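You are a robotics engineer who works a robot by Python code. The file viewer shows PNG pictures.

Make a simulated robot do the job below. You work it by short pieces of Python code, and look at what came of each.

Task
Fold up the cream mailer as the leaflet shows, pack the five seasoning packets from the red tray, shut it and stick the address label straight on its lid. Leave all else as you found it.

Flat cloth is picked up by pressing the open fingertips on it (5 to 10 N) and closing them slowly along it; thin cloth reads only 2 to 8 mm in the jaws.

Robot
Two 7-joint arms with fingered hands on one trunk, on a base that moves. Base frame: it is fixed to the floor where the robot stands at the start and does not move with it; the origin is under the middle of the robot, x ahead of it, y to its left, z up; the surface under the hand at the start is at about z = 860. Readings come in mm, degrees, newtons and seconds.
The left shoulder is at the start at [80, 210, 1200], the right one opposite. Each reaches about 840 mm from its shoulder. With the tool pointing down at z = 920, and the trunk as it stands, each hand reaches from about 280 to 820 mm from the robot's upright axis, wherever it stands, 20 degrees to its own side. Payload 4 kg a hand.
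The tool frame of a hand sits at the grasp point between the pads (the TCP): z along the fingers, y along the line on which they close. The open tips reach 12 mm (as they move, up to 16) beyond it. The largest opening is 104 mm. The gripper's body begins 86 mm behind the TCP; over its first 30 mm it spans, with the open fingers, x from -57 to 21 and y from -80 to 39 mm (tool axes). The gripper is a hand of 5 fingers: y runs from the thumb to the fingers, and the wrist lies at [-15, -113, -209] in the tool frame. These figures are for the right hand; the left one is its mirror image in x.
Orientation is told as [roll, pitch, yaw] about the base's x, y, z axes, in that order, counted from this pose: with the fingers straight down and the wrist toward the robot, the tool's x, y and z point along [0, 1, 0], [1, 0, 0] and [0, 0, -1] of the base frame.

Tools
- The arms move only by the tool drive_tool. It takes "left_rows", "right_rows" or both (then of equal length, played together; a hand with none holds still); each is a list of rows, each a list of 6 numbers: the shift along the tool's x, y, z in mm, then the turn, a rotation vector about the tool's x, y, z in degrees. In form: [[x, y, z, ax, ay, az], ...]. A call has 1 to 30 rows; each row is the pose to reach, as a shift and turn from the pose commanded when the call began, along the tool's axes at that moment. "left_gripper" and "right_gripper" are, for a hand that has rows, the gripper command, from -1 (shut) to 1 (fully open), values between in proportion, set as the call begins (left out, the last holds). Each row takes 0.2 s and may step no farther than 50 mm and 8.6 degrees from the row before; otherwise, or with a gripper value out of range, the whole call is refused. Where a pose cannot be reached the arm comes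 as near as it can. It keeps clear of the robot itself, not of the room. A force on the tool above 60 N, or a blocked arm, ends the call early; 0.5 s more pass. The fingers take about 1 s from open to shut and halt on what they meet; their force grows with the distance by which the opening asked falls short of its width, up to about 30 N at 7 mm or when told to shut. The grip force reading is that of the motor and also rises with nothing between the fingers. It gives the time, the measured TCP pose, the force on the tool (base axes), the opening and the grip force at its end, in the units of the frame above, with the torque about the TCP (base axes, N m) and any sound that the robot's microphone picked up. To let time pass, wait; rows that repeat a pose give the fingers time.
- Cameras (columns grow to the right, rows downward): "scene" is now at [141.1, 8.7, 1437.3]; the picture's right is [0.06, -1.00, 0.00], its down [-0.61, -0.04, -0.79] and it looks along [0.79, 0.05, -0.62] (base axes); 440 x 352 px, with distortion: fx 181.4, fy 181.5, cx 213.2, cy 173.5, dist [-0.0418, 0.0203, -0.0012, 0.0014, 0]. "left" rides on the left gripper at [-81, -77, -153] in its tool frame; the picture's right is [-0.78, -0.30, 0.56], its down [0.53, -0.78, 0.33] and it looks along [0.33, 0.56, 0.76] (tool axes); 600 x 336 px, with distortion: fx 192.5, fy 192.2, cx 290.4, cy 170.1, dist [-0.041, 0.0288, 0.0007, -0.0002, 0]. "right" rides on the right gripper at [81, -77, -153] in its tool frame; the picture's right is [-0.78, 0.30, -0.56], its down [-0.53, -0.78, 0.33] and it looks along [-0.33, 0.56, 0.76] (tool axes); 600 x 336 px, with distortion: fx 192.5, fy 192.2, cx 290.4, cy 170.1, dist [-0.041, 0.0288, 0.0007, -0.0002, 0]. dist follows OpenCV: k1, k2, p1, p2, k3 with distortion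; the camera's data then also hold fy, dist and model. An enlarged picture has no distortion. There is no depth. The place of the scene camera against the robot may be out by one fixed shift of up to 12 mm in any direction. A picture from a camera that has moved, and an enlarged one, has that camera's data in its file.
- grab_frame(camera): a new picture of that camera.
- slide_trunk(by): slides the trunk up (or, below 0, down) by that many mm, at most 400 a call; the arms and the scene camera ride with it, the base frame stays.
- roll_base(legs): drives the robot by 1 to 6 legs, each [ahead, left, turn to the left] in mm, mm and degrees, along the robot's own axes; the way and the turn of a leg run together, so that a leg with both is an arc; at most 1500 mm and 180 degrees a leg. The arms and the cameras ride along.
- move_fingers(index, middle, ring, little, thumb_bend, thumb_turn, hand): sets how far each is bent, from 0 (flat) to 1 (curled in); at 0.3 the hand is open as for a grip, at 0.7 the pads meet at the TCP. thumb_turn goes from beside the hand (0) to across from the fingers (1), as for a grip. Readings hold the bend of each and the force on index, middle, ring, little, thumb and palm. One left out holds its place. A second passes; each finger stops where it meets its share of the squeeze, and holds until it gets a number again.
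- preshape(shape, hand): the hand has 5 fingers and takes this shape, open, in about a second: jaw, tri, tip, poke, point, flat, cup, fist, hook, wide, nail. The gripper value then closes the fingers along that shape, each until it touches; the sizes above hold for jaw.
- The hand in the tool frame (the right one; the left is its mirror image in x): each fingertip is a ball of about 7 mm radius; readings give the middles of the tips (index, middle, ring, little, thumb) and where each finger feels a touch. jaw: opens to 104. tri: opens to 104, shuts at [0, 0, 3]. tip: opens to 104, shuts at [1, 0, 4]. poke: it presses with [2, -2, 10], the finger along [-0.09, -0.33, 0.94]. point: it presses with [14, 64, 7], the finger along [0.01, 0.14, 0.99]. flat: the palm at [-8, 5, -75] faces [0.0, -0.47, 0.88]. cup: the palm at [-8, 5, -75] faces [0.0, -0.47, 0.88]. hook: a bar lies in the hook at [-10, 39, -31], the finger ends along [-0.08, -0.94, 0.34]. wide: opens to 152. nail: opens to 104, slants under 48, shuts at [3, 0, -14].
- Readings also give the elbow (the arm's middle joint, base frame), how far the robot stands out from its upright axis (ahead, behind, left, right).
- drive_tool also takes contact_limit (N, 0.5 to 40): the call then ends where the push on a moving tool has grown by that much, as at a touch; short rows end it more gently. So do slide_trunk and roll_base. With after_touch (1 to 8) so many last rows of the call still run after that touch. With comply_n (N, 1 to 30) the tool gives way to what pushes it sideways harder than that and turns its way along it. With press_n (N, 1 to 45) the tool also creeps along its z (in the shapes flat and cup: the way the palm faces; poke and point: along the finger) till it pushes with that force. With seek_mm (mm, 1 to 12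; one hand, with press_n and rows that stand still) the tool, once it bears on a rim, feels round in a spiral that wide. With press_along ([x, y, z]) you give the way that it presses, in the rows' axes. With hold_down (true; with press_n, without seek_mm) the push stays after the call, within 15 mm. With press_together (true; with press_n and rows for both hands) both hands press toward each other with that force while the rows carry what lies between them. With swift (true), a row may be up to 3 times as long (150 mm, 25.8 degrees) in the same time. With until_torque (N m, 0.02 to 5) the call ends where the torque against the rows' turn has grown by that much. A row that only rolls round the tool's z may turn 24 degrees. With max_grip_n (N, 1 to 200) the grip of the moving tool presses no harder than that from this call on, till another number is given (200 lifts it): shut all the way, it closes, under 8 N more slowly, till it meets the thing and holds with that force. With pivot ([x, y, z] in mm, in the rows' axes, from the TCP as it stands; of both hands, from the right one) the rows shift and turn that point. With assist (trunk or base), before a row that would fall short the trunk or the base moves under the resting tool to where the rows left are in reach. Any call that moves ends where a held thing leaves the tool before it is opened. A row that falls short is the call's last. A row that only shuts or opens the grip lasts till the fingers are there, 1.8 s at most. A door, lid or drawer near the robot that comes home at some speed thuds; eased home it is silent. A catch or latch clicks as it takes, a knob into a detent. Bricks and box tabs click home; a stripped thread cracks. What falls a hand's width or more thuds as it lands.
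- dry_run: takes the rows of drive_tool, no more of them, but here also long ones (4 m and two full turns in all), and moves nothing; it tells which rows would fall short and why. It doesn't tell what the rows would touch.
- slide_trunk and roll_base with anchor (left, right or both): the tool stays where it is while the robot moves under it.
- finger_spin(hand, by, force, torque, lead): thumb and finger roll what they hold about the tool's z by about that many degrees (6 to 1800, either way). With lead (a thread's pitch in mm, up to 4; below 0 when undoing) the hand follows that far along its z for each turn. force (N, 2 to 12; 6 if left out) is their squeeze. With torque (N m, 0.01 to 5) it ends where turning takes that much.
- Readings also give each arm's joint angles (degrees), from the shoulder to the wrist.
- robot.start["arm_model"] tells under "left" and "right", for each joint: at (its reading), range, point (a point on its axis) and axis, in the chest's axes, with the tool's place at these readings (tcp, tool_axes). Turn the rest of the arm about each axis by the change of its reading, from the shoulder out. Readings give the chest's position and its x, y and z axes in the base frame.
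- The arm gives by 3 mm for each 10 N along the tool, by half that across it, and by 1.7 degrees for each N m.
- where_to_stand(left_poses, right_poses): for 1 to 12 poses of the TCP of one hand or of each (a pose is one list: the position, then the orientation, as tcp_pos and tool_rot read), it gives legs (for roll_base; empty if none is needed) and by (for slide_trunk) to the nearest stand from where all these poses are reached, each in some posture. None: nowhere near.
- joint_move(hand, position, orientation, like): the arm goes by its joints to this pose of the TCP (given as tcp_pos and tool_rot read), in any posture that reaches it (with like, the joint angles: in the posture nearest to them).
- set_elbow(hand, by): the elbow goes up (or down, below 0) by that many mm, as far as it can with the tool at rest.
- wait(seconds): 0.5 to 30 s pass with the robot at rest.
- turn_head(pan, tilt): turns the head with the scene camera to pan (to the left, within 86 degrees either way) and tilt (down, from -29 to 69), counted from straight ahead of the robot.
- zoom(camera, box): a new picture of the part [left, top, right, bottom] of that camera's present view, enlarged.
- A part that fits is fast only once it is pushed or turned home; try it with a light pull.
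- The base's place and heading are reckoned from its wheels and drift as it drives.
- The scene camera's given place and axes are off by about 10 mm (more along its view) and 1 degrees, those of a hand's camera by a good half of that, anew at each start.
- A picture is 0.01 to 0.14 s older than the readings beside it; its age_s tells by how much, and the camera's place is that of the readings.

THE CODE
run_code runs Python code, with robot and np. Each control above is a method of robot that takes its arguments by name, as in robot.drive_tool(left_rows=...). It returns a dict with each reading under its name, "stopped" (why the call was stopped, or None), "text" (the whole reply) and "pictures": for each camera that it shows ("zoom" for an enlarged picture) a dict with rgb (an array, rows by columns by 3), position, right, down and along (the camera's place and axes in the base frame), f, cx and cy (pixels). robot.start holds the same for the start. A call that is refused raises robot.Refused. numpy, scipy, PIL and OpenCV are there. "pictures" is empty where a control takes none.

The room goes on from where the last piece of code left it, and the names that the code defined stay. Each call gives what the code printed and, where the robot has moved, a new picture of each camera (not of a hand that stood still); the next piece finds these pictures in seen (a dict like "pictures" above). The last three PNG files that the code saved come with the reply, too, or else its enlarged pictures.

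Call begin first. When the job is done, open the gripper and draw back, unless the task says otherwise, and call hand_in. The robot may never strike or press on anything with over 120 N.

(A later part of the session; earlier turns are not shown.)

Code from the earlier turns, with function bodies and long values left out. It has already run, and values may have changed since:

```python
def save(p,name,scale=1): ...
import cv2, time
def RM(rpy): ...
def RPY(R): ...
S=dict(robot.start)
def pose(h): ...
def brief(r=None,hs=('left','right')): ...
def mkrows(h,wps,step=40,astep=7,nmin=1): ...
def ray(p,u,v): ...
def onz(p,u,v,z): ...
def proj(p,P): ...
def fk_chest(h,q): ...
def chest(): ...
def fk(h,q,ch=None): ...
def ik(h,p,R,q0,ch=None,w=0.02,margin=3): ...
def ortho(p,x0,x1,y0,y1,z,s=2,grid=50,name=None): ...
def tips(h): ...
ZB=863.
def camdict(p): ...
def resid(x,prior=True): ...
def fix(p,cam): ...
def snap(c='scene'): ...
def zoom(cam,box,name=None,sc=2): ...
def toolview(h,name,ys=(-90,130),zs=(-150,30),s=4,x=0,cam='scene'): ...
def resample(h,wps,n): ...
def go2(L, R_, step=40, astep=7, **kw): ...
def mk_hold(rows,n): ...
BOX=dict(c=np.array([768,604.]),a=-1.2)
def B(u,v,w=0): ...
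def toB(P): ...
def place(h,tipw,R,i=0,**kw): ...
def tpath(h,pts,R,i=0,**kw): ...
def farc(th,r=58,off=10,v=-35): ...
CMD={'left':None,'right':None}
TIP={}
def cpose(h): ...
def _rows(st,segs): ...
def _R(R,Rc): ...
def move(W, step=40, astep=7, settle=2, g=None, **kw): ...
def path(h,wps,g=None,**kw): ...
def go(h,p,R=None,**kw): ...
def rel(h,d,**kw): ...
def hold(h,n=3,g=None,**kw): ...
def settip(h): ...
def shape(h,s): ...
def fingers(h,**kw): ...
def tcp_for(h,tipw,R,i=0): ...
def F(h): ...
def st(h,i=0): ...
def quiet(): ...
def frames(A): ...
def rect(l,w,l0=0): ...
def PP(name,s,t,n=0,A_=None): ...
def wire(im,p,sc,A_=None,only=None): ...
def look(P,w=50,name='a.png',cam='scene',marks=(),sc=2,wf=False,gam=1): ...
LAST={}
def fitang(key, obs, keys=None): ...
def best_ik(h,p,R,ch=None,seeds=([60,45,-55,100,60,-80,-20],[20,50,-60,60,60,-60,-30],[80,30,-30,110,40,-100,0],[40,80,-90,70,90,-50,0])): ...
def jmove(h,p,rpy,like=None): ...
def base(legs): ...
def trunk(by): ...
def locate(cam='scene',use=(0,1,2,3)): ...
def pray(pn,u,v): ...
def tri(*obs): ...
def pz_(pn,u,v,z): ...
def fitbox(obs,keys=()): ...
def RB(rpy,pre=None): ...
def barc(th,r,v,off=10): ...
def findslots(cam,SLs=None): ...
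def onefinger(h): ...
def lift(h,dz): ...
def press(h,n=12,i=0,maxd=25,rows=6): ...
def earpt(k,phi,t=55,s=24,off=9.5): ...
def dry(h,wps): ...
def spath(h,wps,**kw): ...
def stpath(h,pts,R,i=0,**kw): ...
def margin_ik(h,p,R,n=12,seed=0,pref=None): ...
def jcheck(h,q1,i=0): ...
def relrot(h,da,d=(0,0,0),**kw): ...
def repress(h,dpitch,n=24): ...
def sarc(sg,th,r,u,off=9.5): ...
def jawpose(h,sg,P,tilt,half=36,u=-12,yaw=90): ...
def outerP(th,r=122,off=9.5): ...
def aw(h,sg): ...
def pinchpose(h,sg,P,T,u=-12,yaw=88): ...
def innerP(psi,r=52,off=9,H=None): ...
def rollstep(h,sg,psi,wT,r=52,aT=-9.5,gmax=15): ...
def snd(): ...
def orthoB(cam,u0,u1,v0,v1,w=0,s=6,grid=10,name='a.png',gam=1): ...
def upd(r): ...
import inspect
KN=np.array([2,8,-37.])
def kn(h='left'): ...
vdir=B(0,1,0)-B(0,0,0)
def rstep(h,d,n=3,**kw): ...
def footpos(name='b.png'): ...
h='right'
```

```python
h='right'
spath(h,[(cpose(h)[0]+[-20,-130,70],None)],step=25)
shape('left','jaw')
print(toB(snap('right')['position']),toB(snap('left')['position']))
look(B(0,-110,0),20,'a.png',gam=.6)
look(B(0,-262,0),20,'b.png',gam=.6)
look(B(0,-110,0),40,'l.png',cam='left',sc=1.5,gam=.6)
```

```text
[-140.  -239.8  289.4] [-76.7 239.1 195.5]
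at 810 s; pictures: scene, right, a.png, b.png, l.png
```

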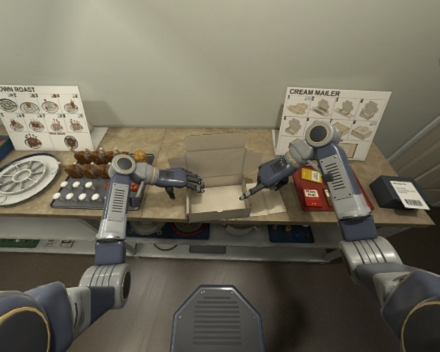

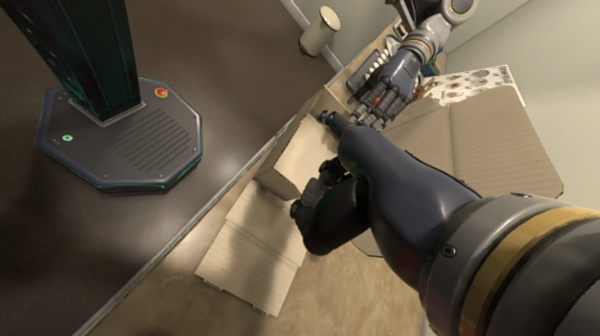

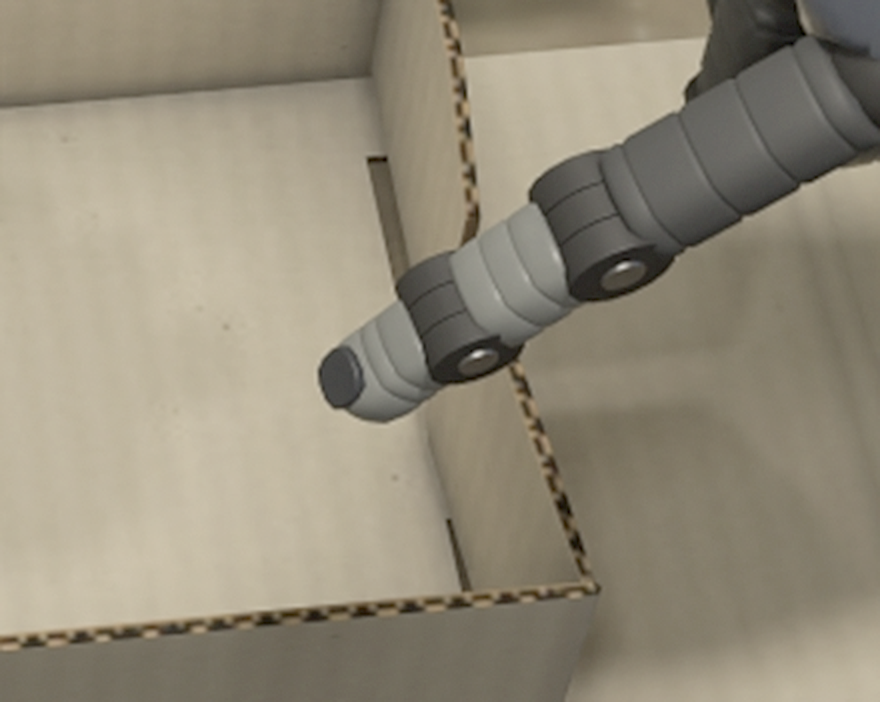

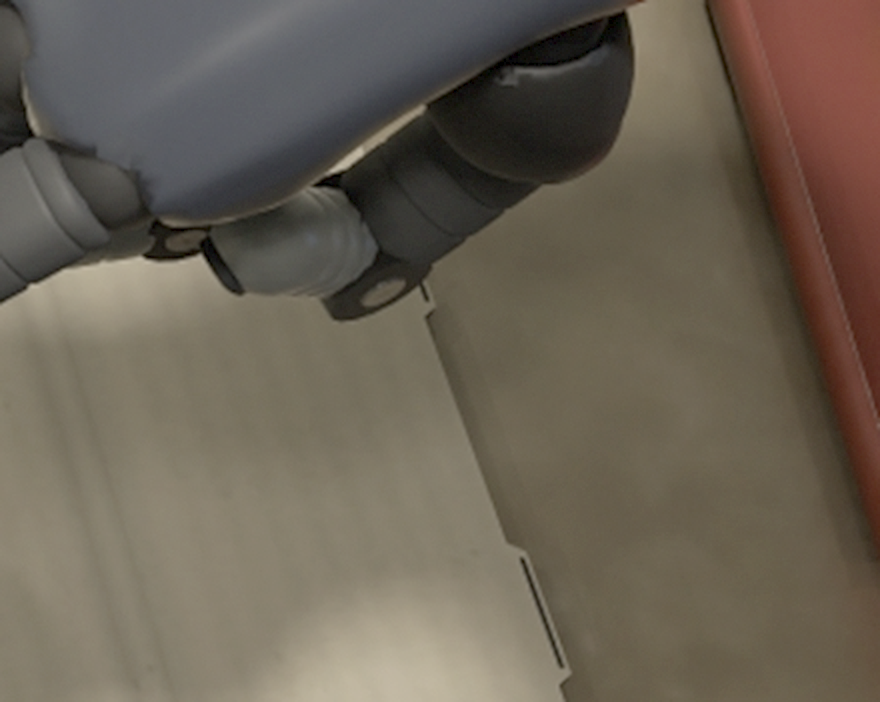

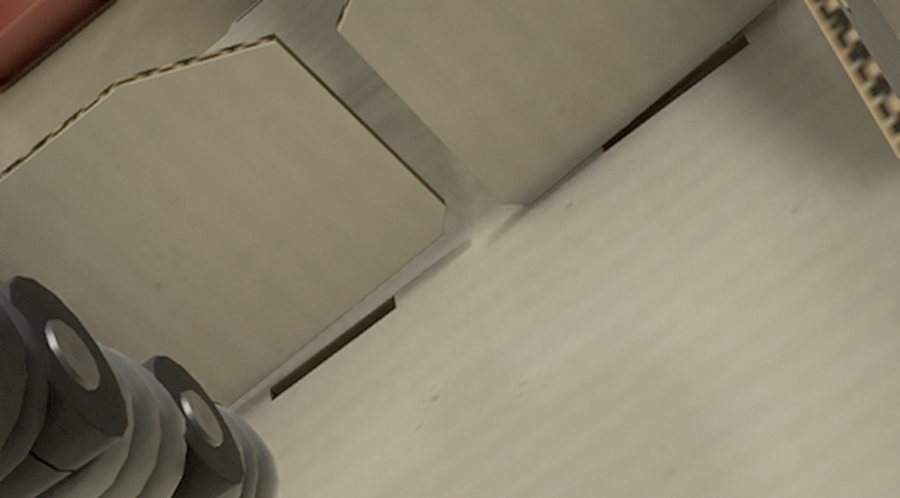

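```python
h='right'
spath(h,[(cpose(h)[0]+[20,130,-70],None)],step=25)
h='left'
shape(h,'fist'); fingers(h,thumb_bend=0.5,thumb_turn=0); upd(robot.wait(seconds=2)); settip(h); print(TIP[h][4])
R=RB([0,-8,-90])
stpath(h,[B(-6,111,100)],R,i=KN,step=10)
rel(h,[0,0,-25],step=2,contact_limit=2,settle=0)
def touch(h):
    p,R=pose(h); return [None if t is None else toB(p+R@np.array(t)).round(1).tolist() for t in S[h+'_touch']]
print(kn(),F(h),S[h+'_finger forces'],touch(h))
look(B(-40,108,0),14,'s.png',cam='right',sc=1,gam=.6)
for n in (15,30):
    r=hold(h,4,press_n=n,press_along=[float(v) for v in pose(h)[1].T@[0,0,-1.]])
    print(n,kn(),F(h),S[h+'_finger forces'],snd(),touch(h))
look(B(-40,108,0),14,'t.png',cam='right',sc=1,gam=.6)
look(B(-10,112,50),25,'a.png',sc=1.5,gam=.7)
```

```text
[-101.    -6.5  -70.4]
[ -6.2 110.1  81.8] [-0.7 -1.1  0.9] [0.0, 0.6, 0.0, 0.0, 0.1, 0.0] [None, [1.2, 116.5, 76.9], None, None, None]
15 [ -7.6 109.5  79.7] [ 0.6 -1.7 10.9] [0.0, 14.9, 0.0, 0.0, 0.1, 0.1] [] [None, [0.5, 115.8, 73.4], None, None, None]
30 [ -6.4 108.4  78.1] [-1.1 -2.5 25.6] [6.7, 23.0, 0.0, 0.0, 0.0, 0.0] [] [[-14.5, 116.9, 74.1], [2.1, 116.1, 73.1], None, None, None]
at 824 s; pictures: scene, right, left, s.png, t.png, a.png
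```

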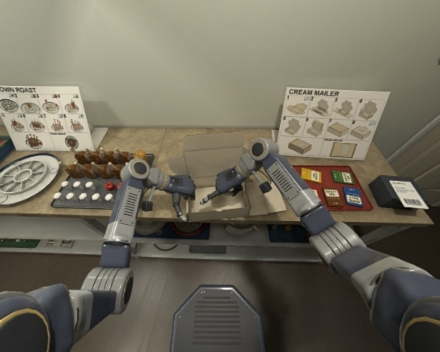

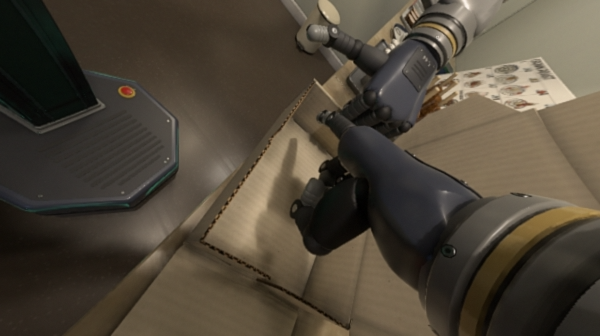

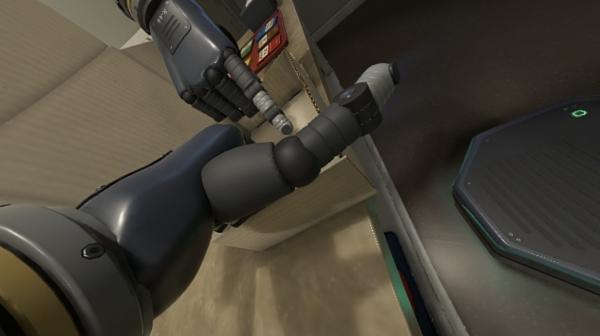

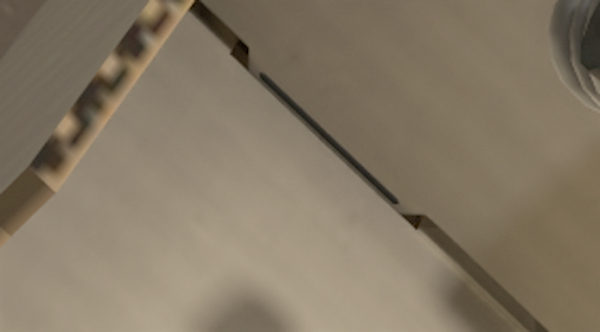

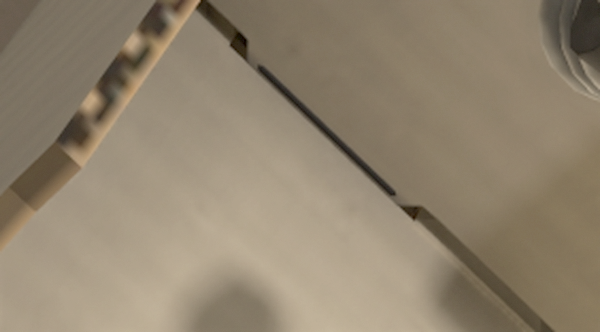

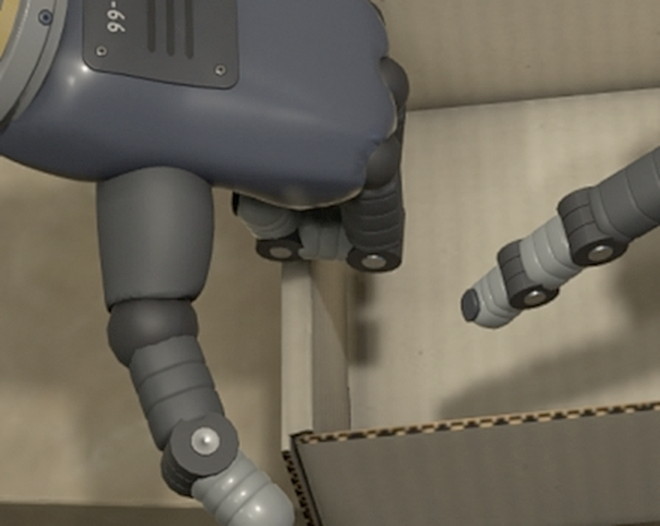

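```python
h='left'; lift(h,25); print(snd())
shape(h,'jaw')
look(B(-10,112,50),25,'a.png',sc=1.5,gam=.7)
```

```text
OFF left [ -3.2   2.  -15.7] [-0.1  1.1  0.2] [-0.1, 0.4, 0.9] []
[]
at 827 s; pictures: scene, left, a.png
```

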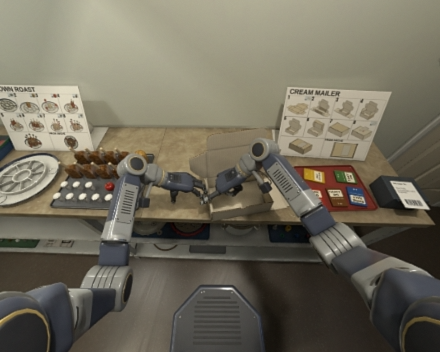

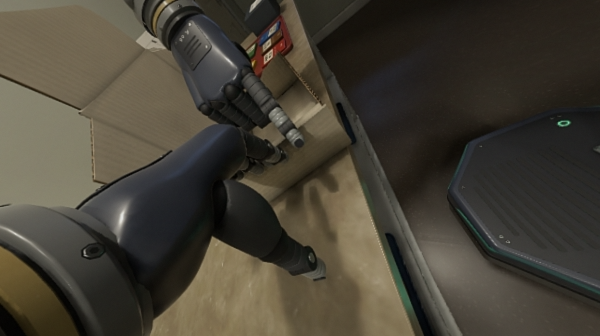

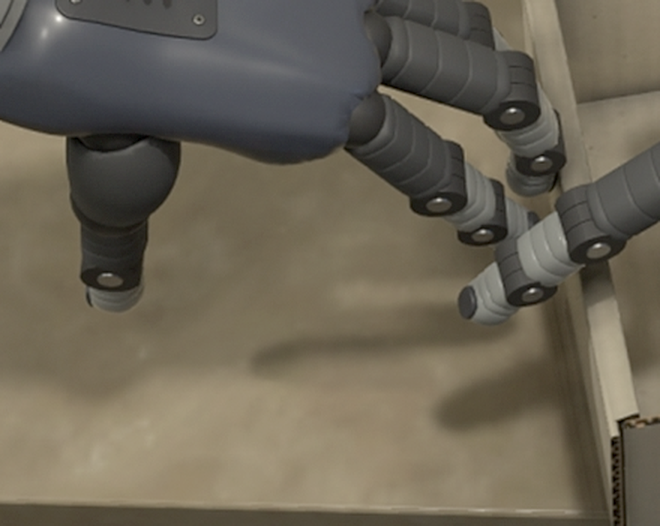

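```python
print(touch('left'),touch('right'))
CMD['left']=None; CMD['right']=None
rel('left',[0,15,0],step=8)
rel('left',[0,20,90],step=20)
rel('right',[0,0,70],step=20)
spath('right',[(cpose('right')[0]+[-40,-200,70],None)],step=25)
look(B(0,-150,20),90,'a.png')
```

```text
[None, [1.8, 46.1, 70.9], None, None, None] [[-42.8, 67.1, 71.5], None, None, None, None]
at 834 s; pictures: scene, right, left, a.png
```

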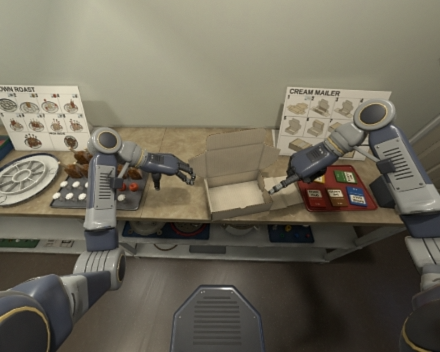

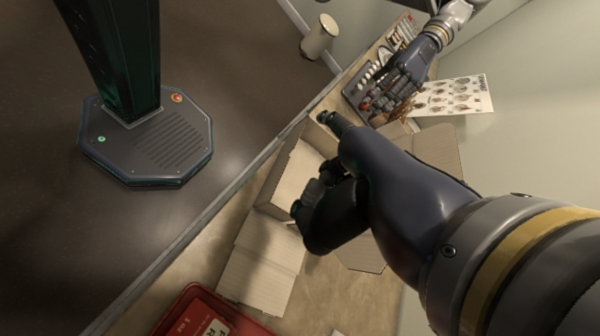

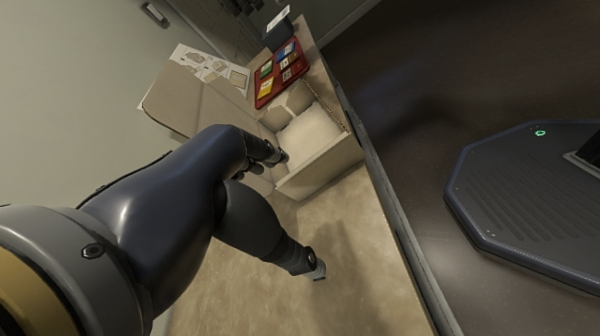

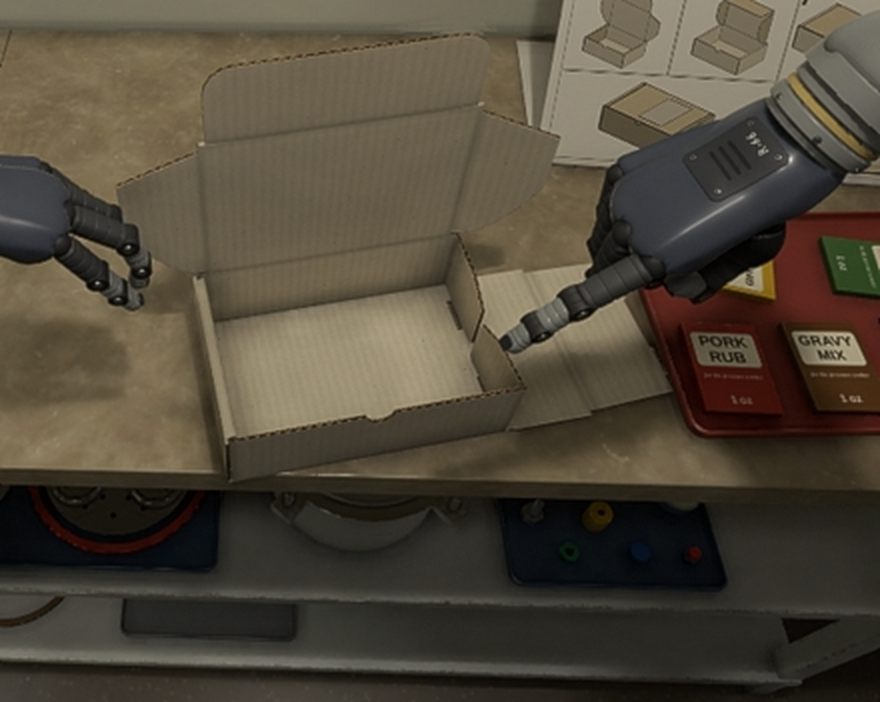

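```python
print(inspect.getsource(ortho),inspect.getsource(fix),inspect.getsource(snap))
p0=robot.start['pictures']['scene']
print({k:(np.array(v).round(3) if k!='rgb' else v.shape) for k,v in p0.items() if k in('rgb','position','right','down','along')})
import os,glob
print(sorted(glob.glob('*.png')))
spath('right',[(cpose('right')[0]+[-120,-60,70],None)],step=25)
p=look([770,120,865],70,'a.png')
```

```text
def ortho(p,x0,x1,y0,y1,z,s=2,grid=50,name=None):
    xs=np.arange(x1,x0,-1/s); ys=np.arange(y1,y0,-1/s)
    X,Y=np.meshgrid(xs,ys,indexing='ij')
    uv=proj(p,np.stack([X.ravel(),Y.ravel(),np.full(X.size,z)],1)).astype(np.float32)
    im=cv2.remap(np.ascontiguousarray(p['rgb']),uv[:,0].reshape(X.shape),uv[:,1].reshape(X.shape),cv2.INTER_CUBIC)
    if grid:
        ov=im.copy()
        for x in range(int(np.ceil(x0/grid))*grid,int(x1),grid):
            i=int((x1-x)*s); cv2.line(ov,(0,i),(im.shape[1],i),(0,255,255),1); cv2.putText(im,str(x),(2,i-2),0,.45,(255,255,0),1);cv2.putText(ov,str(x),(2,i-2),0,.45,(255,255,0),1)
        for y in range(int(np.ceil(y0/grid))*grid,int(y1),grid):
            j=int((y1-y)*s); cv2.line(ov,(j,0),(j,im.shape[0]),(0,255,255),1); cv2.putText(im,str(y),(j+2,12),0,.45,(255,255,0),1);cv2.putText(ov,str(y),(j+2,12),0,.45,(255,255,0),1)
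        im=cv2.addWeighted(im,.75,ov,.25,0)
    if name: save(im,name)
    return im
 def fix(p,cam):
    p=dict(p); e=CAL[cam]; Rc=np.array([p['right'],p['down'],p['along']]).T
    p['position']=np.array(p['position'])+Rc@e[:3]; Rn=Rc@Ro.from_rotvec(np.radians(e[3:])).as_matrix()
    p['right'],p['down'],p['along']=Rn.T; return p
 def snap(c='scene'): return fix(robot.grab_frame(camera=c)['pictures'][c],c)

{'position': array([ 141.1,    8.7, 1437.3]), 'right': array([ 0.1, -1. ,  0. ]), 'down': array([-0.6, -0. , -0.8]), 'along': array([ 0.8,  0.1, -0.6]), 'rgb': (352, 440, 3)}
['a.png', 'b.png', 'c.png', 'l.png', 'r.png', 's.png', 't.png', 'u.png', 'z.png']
at 839 s; pictures: scene, right, a.png
```

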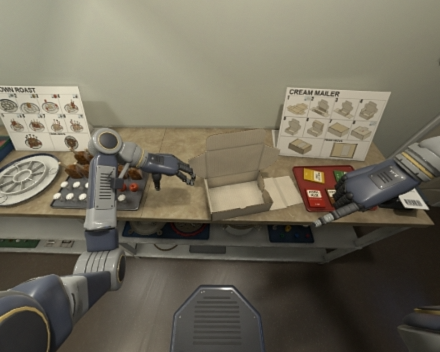

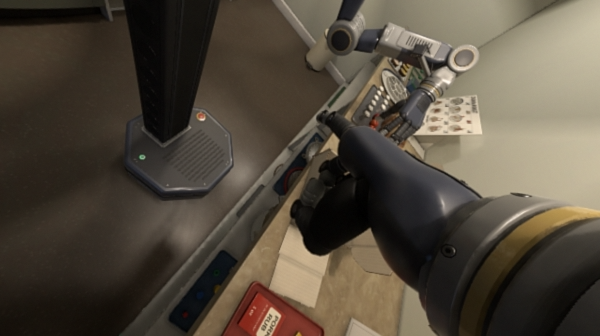

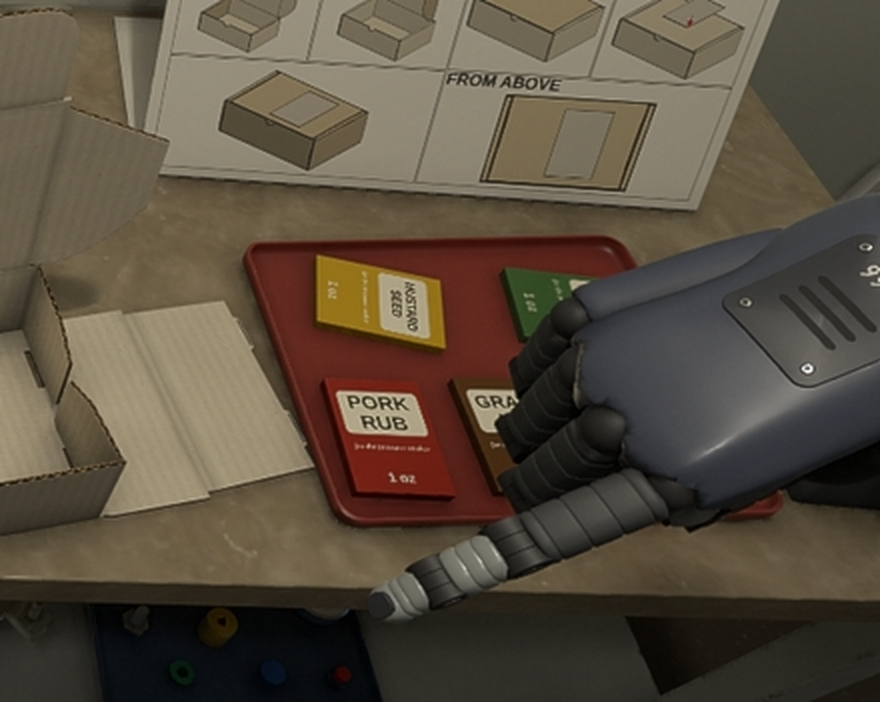

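```python
i0=ortho(fix(p0,'scene'),600,950,-200,350,872,s=1.6)
i1=ortho(snap('scene'),600,950,-200,350,872,s=1.6)
save(np.vstack([i0,i1]),'c.png')
p=look(B(0,-60,30),50,'a.png')
```

```text
at 842 s; pictures: c.png, a.png
```

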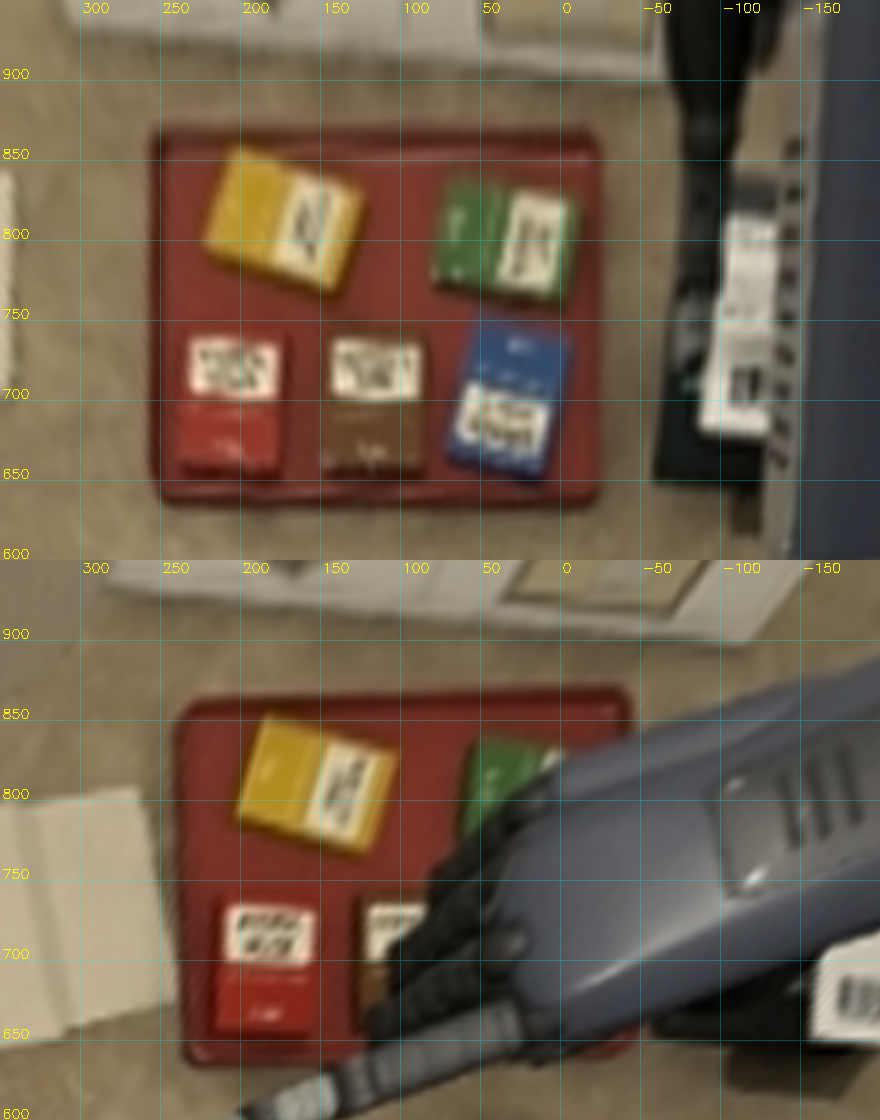

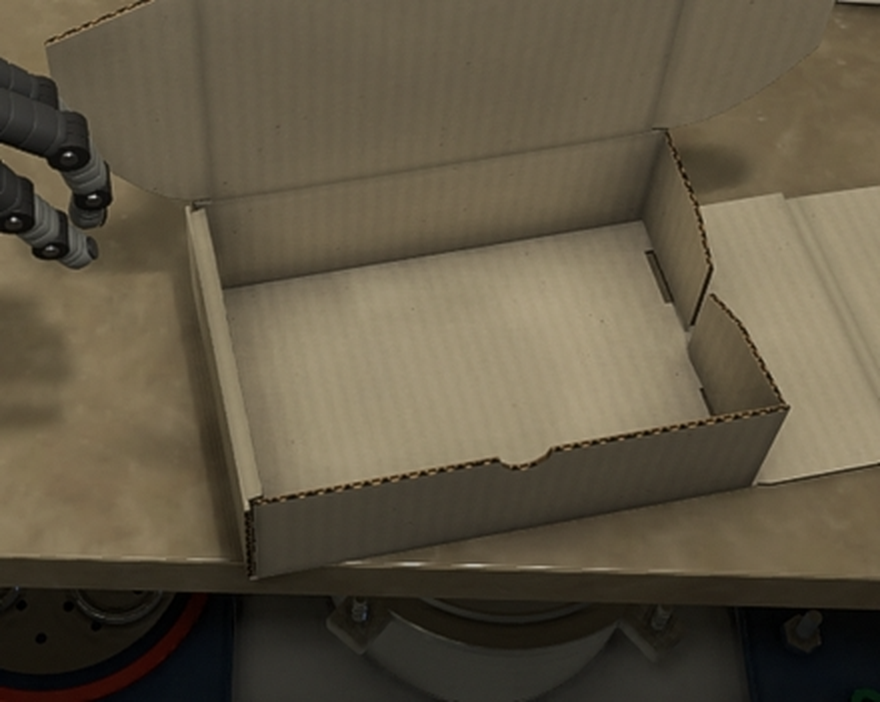

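```python
BOX['c']=np.array([695.,510.]); BOX['a']=11
fitbox([('a','front',71,113,258,500),('a','front',71,-114.5,788,408),('a','back',71,-114.5,667,128),('a','back',1.5,-111.5,643,222),('a','sR',0,-75,758,485),('a','sR',72.5,74,783,193)],['front','back'])
CAMP={'left':np.array([-81,-77,-153.]),'right':np.array([81,-77,-153.])}
CAMR={'left':np.array([[-.78,-.30,.56],[.53,-.78,.33],[.33,.56,.76]]),'right':np.array([[-.78,.30,-.56],[-.53,-.78,.33],[-.33,.56,.76]])}
def campose(h,C,R): return np.array(C)-R@CAMP[h]
def camuv(h,C,R,T):
    d=CAMR[h]@(R.T@(np.array(T)-C)); return 290+192*d[0]/d[2],170+192*d[1]/d[2],d[2]
C=B(-185,113,85); T=B(-72,113,70)
print(C,T)
for yaw in (-60,-30,0,30):
  for tilt in (20,40,60):
    for roll in (-30,0,30):
        R=RM([roll,-tilt,yaw]); p=campose('left',C,R); u,v,z=camuv('left',C,R,T)
        if z>0 and 30<u<570 and 20<v<310:
            q,e,ea=best_ik('left',p,R)
            print(yaw,tilt,roll,toB(p).round(0),'wrist',(p+R@[15,-113,-209]).round(0),int(u),int(v),round(e),round(ea))
```

```text
BOX [692.9 505.4] 11.22 {'front': 90.8, 'back': 85.4} res [-1.3  1.1  2.6 -2.1  1.7 -0.8 -2.5 -0.9 -1.3 -1.4  0.7  4.2]
[489.5 580.2 948. ] [600.3 602.2 933. ]
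-60 20 0 [-68.  21. -32.] wrist [546. 674. 988.] 83 284 0 0
-60 20 30 [-13.  62.  25.] wrist [ 504.  666. 1026.] 236 255 0 0
-60 40 30 [-8. 48. 64.] wrist [492. 685. 999.] 256 273 0 0
-60 60 30 [ -8.  48. 106.] wrist [486. 696. 965.] 269 300 0 0
-30 20 -30 [-90.  22. -51.] wrist [516. 693. 936.] 45 135 0 0
-30 20 0 [-38.  92. -32.] wrist [492. 690. 988.] 181 161 0 0
-30 20 30 [-10. 155.  25.] wrist [ 459.  661. 1026.] 265 151 0 0
-30 40 -30 [-61.  -4.   2.] wrist [521. 690. 925.] 90 206 0 0
-30 40 0 [-13.  70.  17.] wrist [482. 695. 968.] 221 202 0 0
-30 40 30 [  0. 145.  64.] wrist [439. 673. 999.] 309 177 0 0
-30 60 -30 [-48. -16.  65.] wrist [529. 686. 917.] 108 279 0 0
-30 60 0 [-3. 61. 75.] wrist [480. 697. 945.] 249 250 0 0
-30 60 30 [  1. 145. 106.] wrist [429. 679. 965.] 349 215 0 0
0 20 -30 [-57.  81. -51.] wrist [455. 691. 936.] 198 85 0 0
0 20 0 [-47. 168. -32.] wrist [436. 676. 988.] 256 79 0 0
0 20 30 [-55. 237.  25.] wrist [ 423.  635. 1026.] 304 44 0 0
0 40 -30 [-19.  74.   2.] wrist [462. 691. 925.] 226 158 0 0
0 40 0 [-15. 162.  17.] wrist [426. 676. 968.] 301 136 0 0
0 40 30 [-41. 234.  64.] wrist [400. 635. 999.] 370 84 0 0
0 60 -30 [-2. 70. 65.] wrist [471. 691. 917.] 247 224 0 0
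0 60 0 [ -2. 159.  75.] wrist [423. 676. 945.] 339 192 0 0
0 60 30 [-41. 234. 106.] wrist [388. 635. 965.] 438 133 0 0
30 20 -30 [-58. 149. -51.] wrist [404. 659. 936.] 311 58 0 0
30 40 -30 [-22. 162.   2.] wrist [410. 663. 925.] 326 130 0 0
30 40 0 [-62. 240.  17.] wrist [386. 632. 968.] 400 64 0 0
30 60 -30 [ -5. 168.  65.] wrist [418. 667. 917.] 346 192 0 0
30 60 0 [-49. 245.  75.] wrist [384. 630. 945.] 449 130 0 0
at 842 s; pictures: none, as the robot has not moved
```

```python
h='left'
C=B(-195,113,92); R=RM([30,-58,-20]); p=campose(h,C,R); print(toB(p),camuv(h,C,R,T))
print(toB(pose(h)[0]))
ok=dry(h,[(cpose(h)[0]+[-20,40,30],None),(p+[0,20,40],R),(p,R)])
if ok:
    path(h,[(cpose(h)[0]+[-20,40,30],None),(p+[0,20,40],R),(p,R)],g=-0.6)
    print(S[h+'_joint angles'],F(h))
    look(T,16,'l.png',cam='left',sc=1.5,gam=.6); print(toB(LAST['l']['position']))
```

```text
[-17.4 176.8 108.5] (np.float64(378.24531597345316), np.float64(192.01092340187353), np.float64(112.95574581953078))
[  9.  222.9 153.9]
[81.2, -59.2, -31.2, 92.0, 105.8, -60.2, -171.9] [-0.1 -0.1 -0.3]
[-194.   117.4   92. ]
at 850 s; pictures: scene, left, l.png
```

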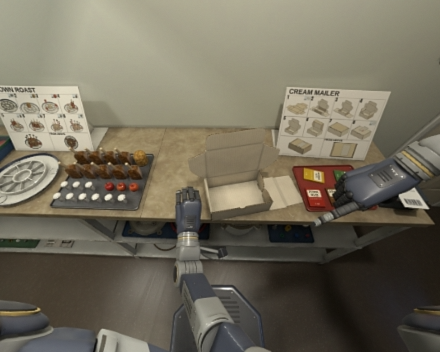

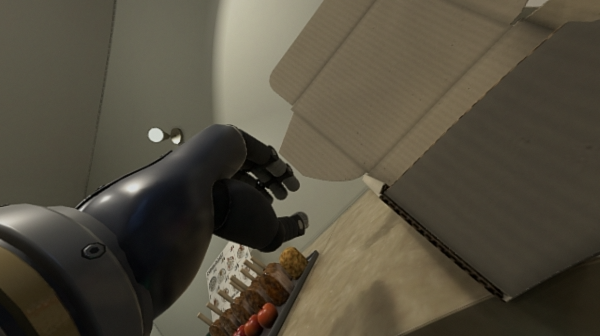

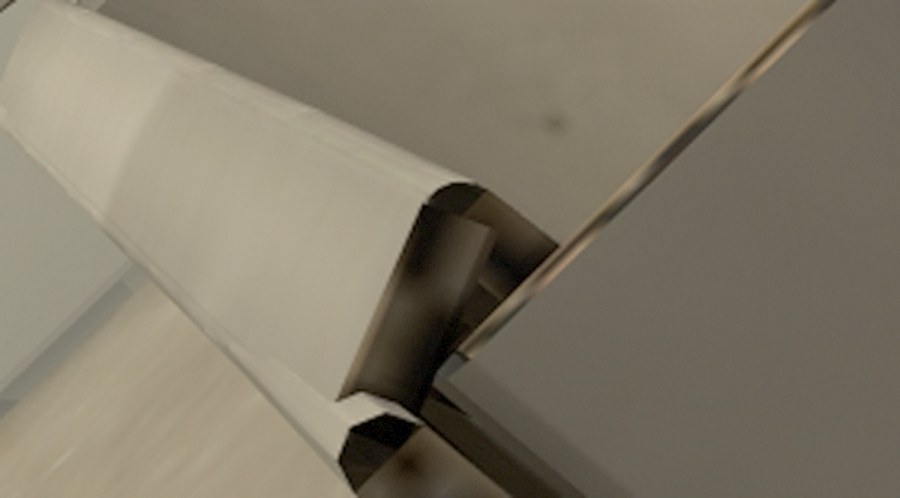

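```python
def rectv(p,u,v0,v1,w0,w1,s,gam=.5):
    vs=np.arange(v1,v0,-1/s); ws=np.arange(w1,w0,-1/s); W,V=np.meshgrid(ws,vs,indexing='ij')
    a=np.radians(BOX['a']); c=BOX['c']
    P=np.stack([c[0]+u*np.cos(a)-V.ravel()*np.sin(a),c[1]+u*np.sin(a)+V.ravel()*np.cos(a),ZB+W.ravel()],1)
    uv=proj(p,P).astype(np.float32)
    im=cv2.remap(np.ascontiguousarray(p['rgb']),uv[:,0].reshape(W.shape),uv[:,1].reshape(W.shape),cv2.INTER_CUBIC)
    im=(255*(im/255.)**gam).astype(np.uint8)
    for w in range(int(np.ceil(w0/5))*5,int(w1),5):
        i=int((w1-w)*s); cv2.line(im,(0,i),(25,i),(255,255,0),1); cv2.putText(im,str(w),(2,i-2),0,.4,(255,255,0),1)
    for v in range(int(np.ceil(v0/5))*5,int(v1),5):
        j=int((v1-v)*s); cv2.line(im,(j,0),(j,25),(255,255,0),1); cv2.putText(im,str(v),(j+2,12),0,.4,(255,255,0),1)
    return im
p=look(T,45,'l.png',cam='left',sc=1,gam=.6)
save(rectv(p,-71,98,128,55,82,25,gam=.6),'c.png')
p=look(B(-73,113,35),120,'m.png',cam='left',sc=1,gam=.6)
save(rectv(p,-75,85,135,-10,82,9,gam=.6),'d.png')
```

```text
at 850 s; pictures: c.png, m.png, d.png
```

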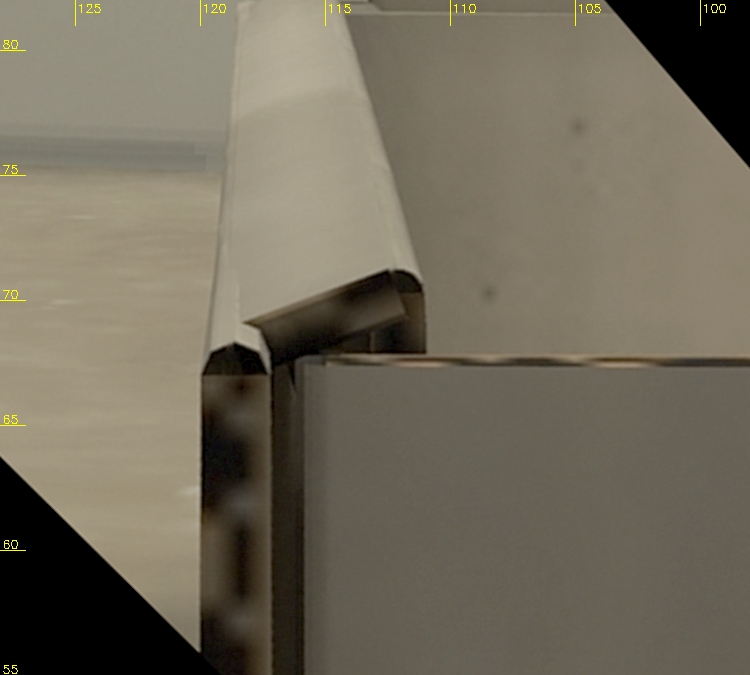

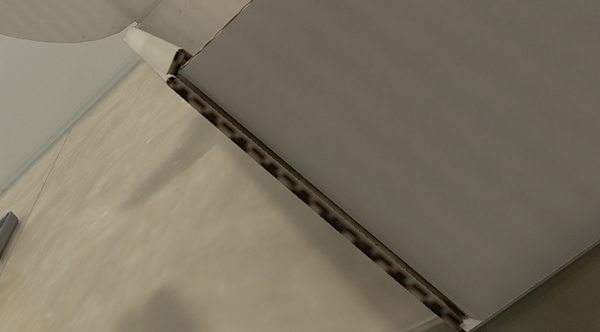

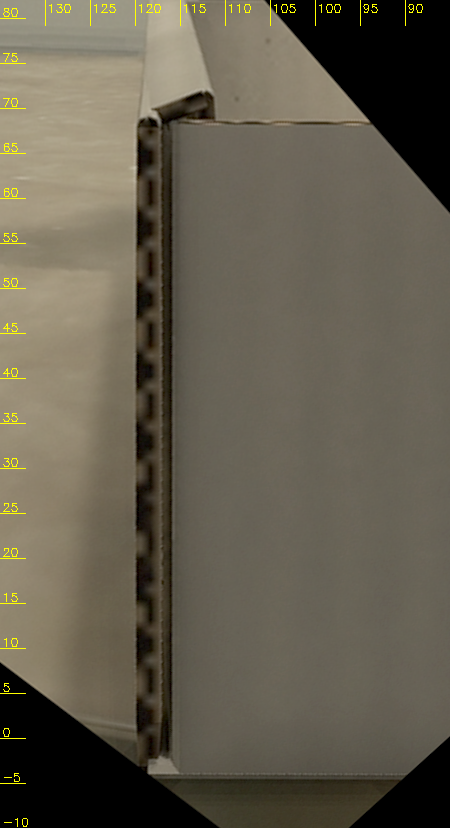

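```python
h='left'
PROF_L=(cpose(h)[0].copy(),cpose(h)[1].copy())
R=RB([0,-28,-90]); PALM=np.array([8,5,-75.])
pp,_=tcp_for(h,B(0,112,190),R,PALM); print(toB(pp))
spath(h,[(cpose(h)[0]+[0,20,50],None),(pp+[0,40,0],R)])
print(S[h+'_joint angles'],S[h+'_elbow'])
shape(h,'flat'); upd(robot.wait(seconds=2)); settip(h); print(TIP[h],toB(tips(h)))
look(B(0,100,100),60,'a.png',marks=[pose(h)[0]+pose(h)[1]@PALM])
```

```text
[ -8.   81.2 121.4]
[48.0, 33.1, -67.0, 82.9, 89.7, -66.4, -70.5] [366.5, 924.5, 1064.6]
[[-11.7  96.4 -24.4]
 [  9.9 105.9 -19. ]
 [ 32.1  97.7 -24.2]
 [ 54.9  75.2 -35.9]
 [-39.5  56.7 -46.3]] [[-11.7  46.5 186.8]
 [  9.9  35.7 186.4]
 [ 32.1  45.5 187. ]
 [ 54.8  70.9 186.6]
 [-39.7  91.8 187.5]]
at 857 s; pictures: scene, left, a.png
```

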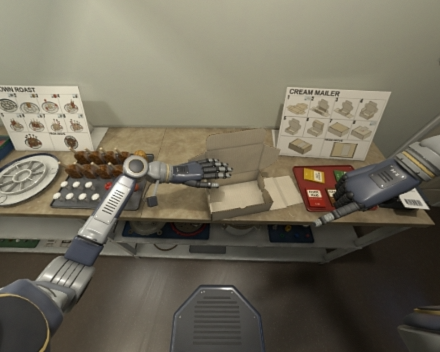

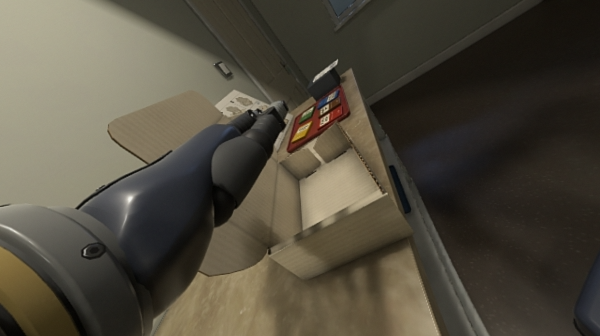

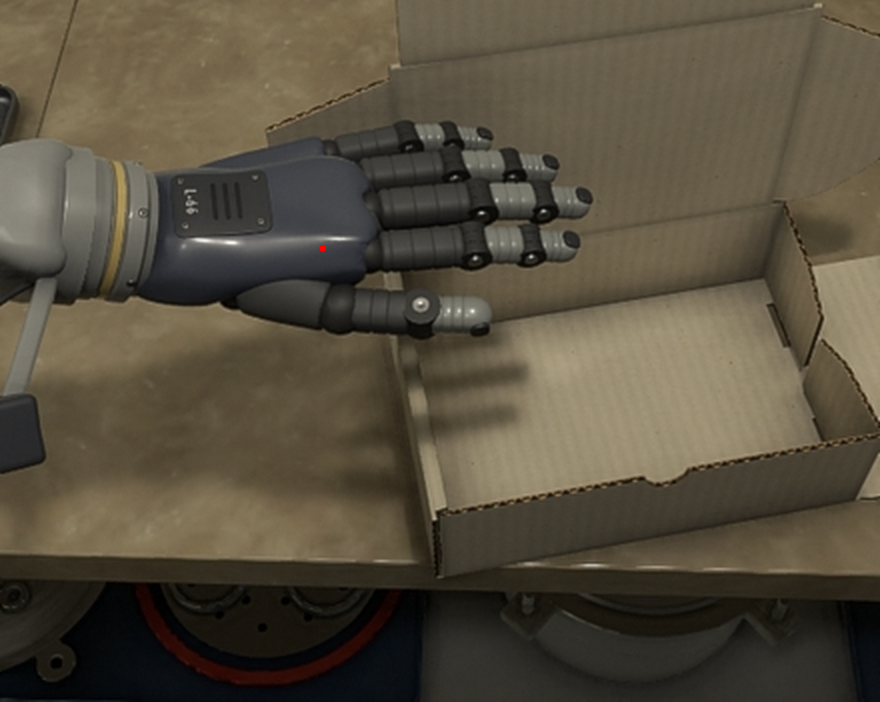

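```python
h='left'
stpath(h,[B(-8,112,150),B(-8,112,100)],R,i=PALM,step=15)
def palm(h='left'):
    p,R=pose(h); return toB(p+R@(PALM*np.array([1 if h=='left' else -1,1,1])))
rel(h,[0,0,-35],step=2,contact_limit=2.5,settle=0)
print(palm(),F(h),S[h+'_finger forces'],touch(h))
for n in (10,25,42):
    r=hold(h,4,press_n=n,press_along=[float(v) for v in pose(h)[1].T@[0,0,-1.]])
    print(n,palm(),F(h),S[h+'_finger forces'],snd(),touch(h))
look(B(-40,112,50),25,'a.png',sc=1.5,gam=.7)
look(B(-40,112,50),70,'l.png',cam='left',sc=1.5,gam=.7)
```

```text
[ -7.9 112.3  81.8] [-0.3  0.4  0.5] [0.1, 0.0, 0.1, 0.0, 1.1, 0.1] [None, None, None, None, [-38.5, 111.7, 73.3]]
10 [ -5.7 112.3  81.2] [0.1 0.  7.6] [0.0, 0.0, 0.0, 0.1, 10.7, 0.0] [] [None, None, None, None, [-37.0, 112.5, 74.0]]
25 [ -7.  111.7  79.1] [-0.8 -0.3 21.8] [0.1, 0.1, 0.1, 0.0, 24.6, 0.0] [] [None, None, None, None, [-36.5, 110.1, 72.3]]
42 [ -4.  111.7  78.2] [ 0.4 -0.4 38.2] [0.0, 0.1, 0.0, 0.0, 42.0, 0.0] [] [None, None, None, None, [-34.8, 113.1, 72.6]]
at 866 s; pictures: scene, left, a.png, l.png
```

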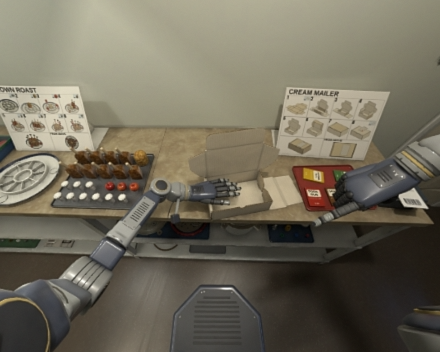

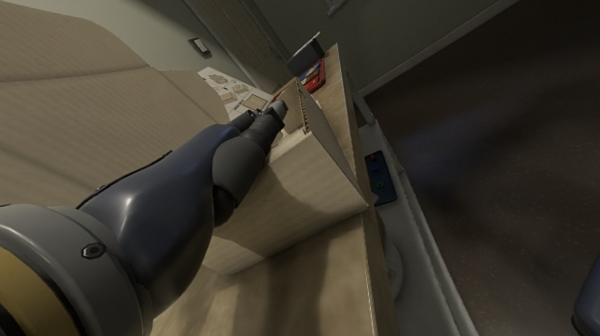

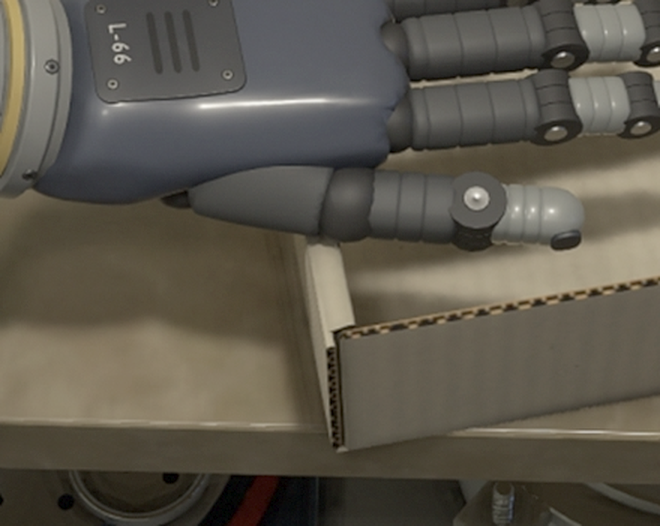

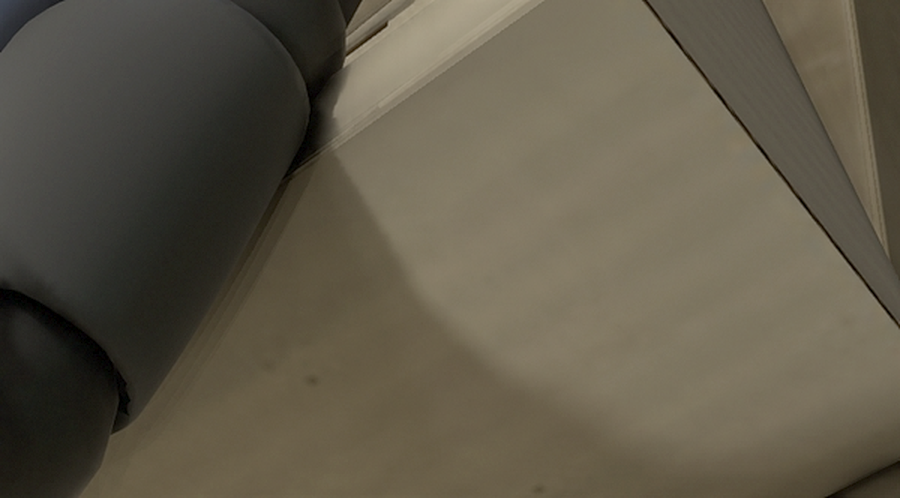

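```python
h='right'
R=RB([0,4,94]); C=B(-108,-165,250); p=campose(h,C,R); print(toB(p+R@TIP[h][0]))
spath(h,[(p+[0,-30,40],R),(p,R)],step=45)
print(F('left'))
look(B(-40,108,0),14,'t.png',cam='right',sc=1.5,gam=.6)
look(B(-71,113,70),14,'s.png',cam='right',sc=1.5,gam=.6)
print(F('left'),snd())
```

```text
[-49.7  -1.8 103.6]
[-0.3 -0.6 40.6]
[-0.3 -0.6 40.6] []
at 869 s; pictures: scene, right, t.png, s.png
```

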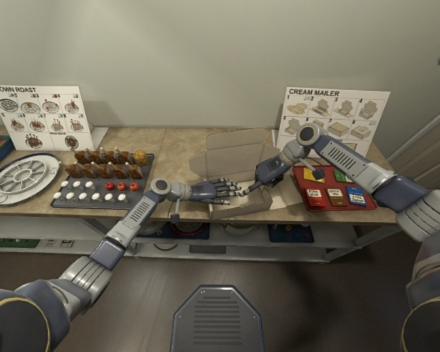

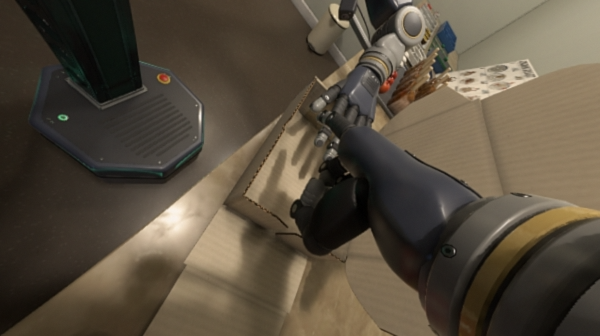

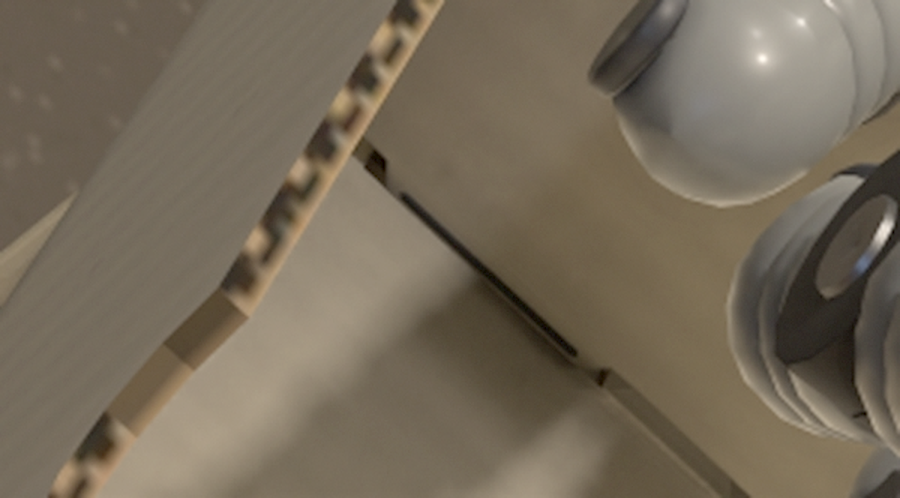

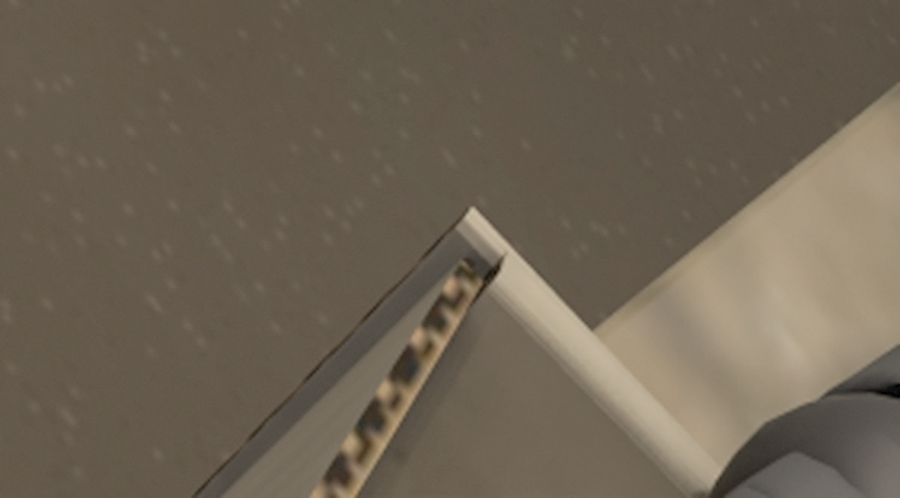

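```python
h='left'; CMD[h]=None
rel(h,[0,0,30],step=10,settle=0); CMD[h]=None; hold(h,2); CMD[h]=None; rel(h,[0,60,60],step=20); print(snd(),palm())
h='right'
R=RB([0,4,94]); C=B(-90,-270,170); p=campose(h,C,R); print(toB(p+R@TIP[h][0]),toB(p))
C=B(-90,-290,215); p=campose(h,C,R)
spath(h,[(p+[0,0,30],R),(p,R)],step=45)
p=look(B(0,-190,0),110,'r.png',cam='right',sc=1.5,gam=.7)
```

```text
OFF left [ -2.3  -0.5 -19.2] [-0.8 -1.4 -0.5] [-0.8, 0.2, -0.7] []
[] [  4.  170.9 147.4]
[ -31.7 -106.8   23.6] [ -13.8 -198.4   12. ]
at 875 s; pictures: scene, right, left, r.png
```

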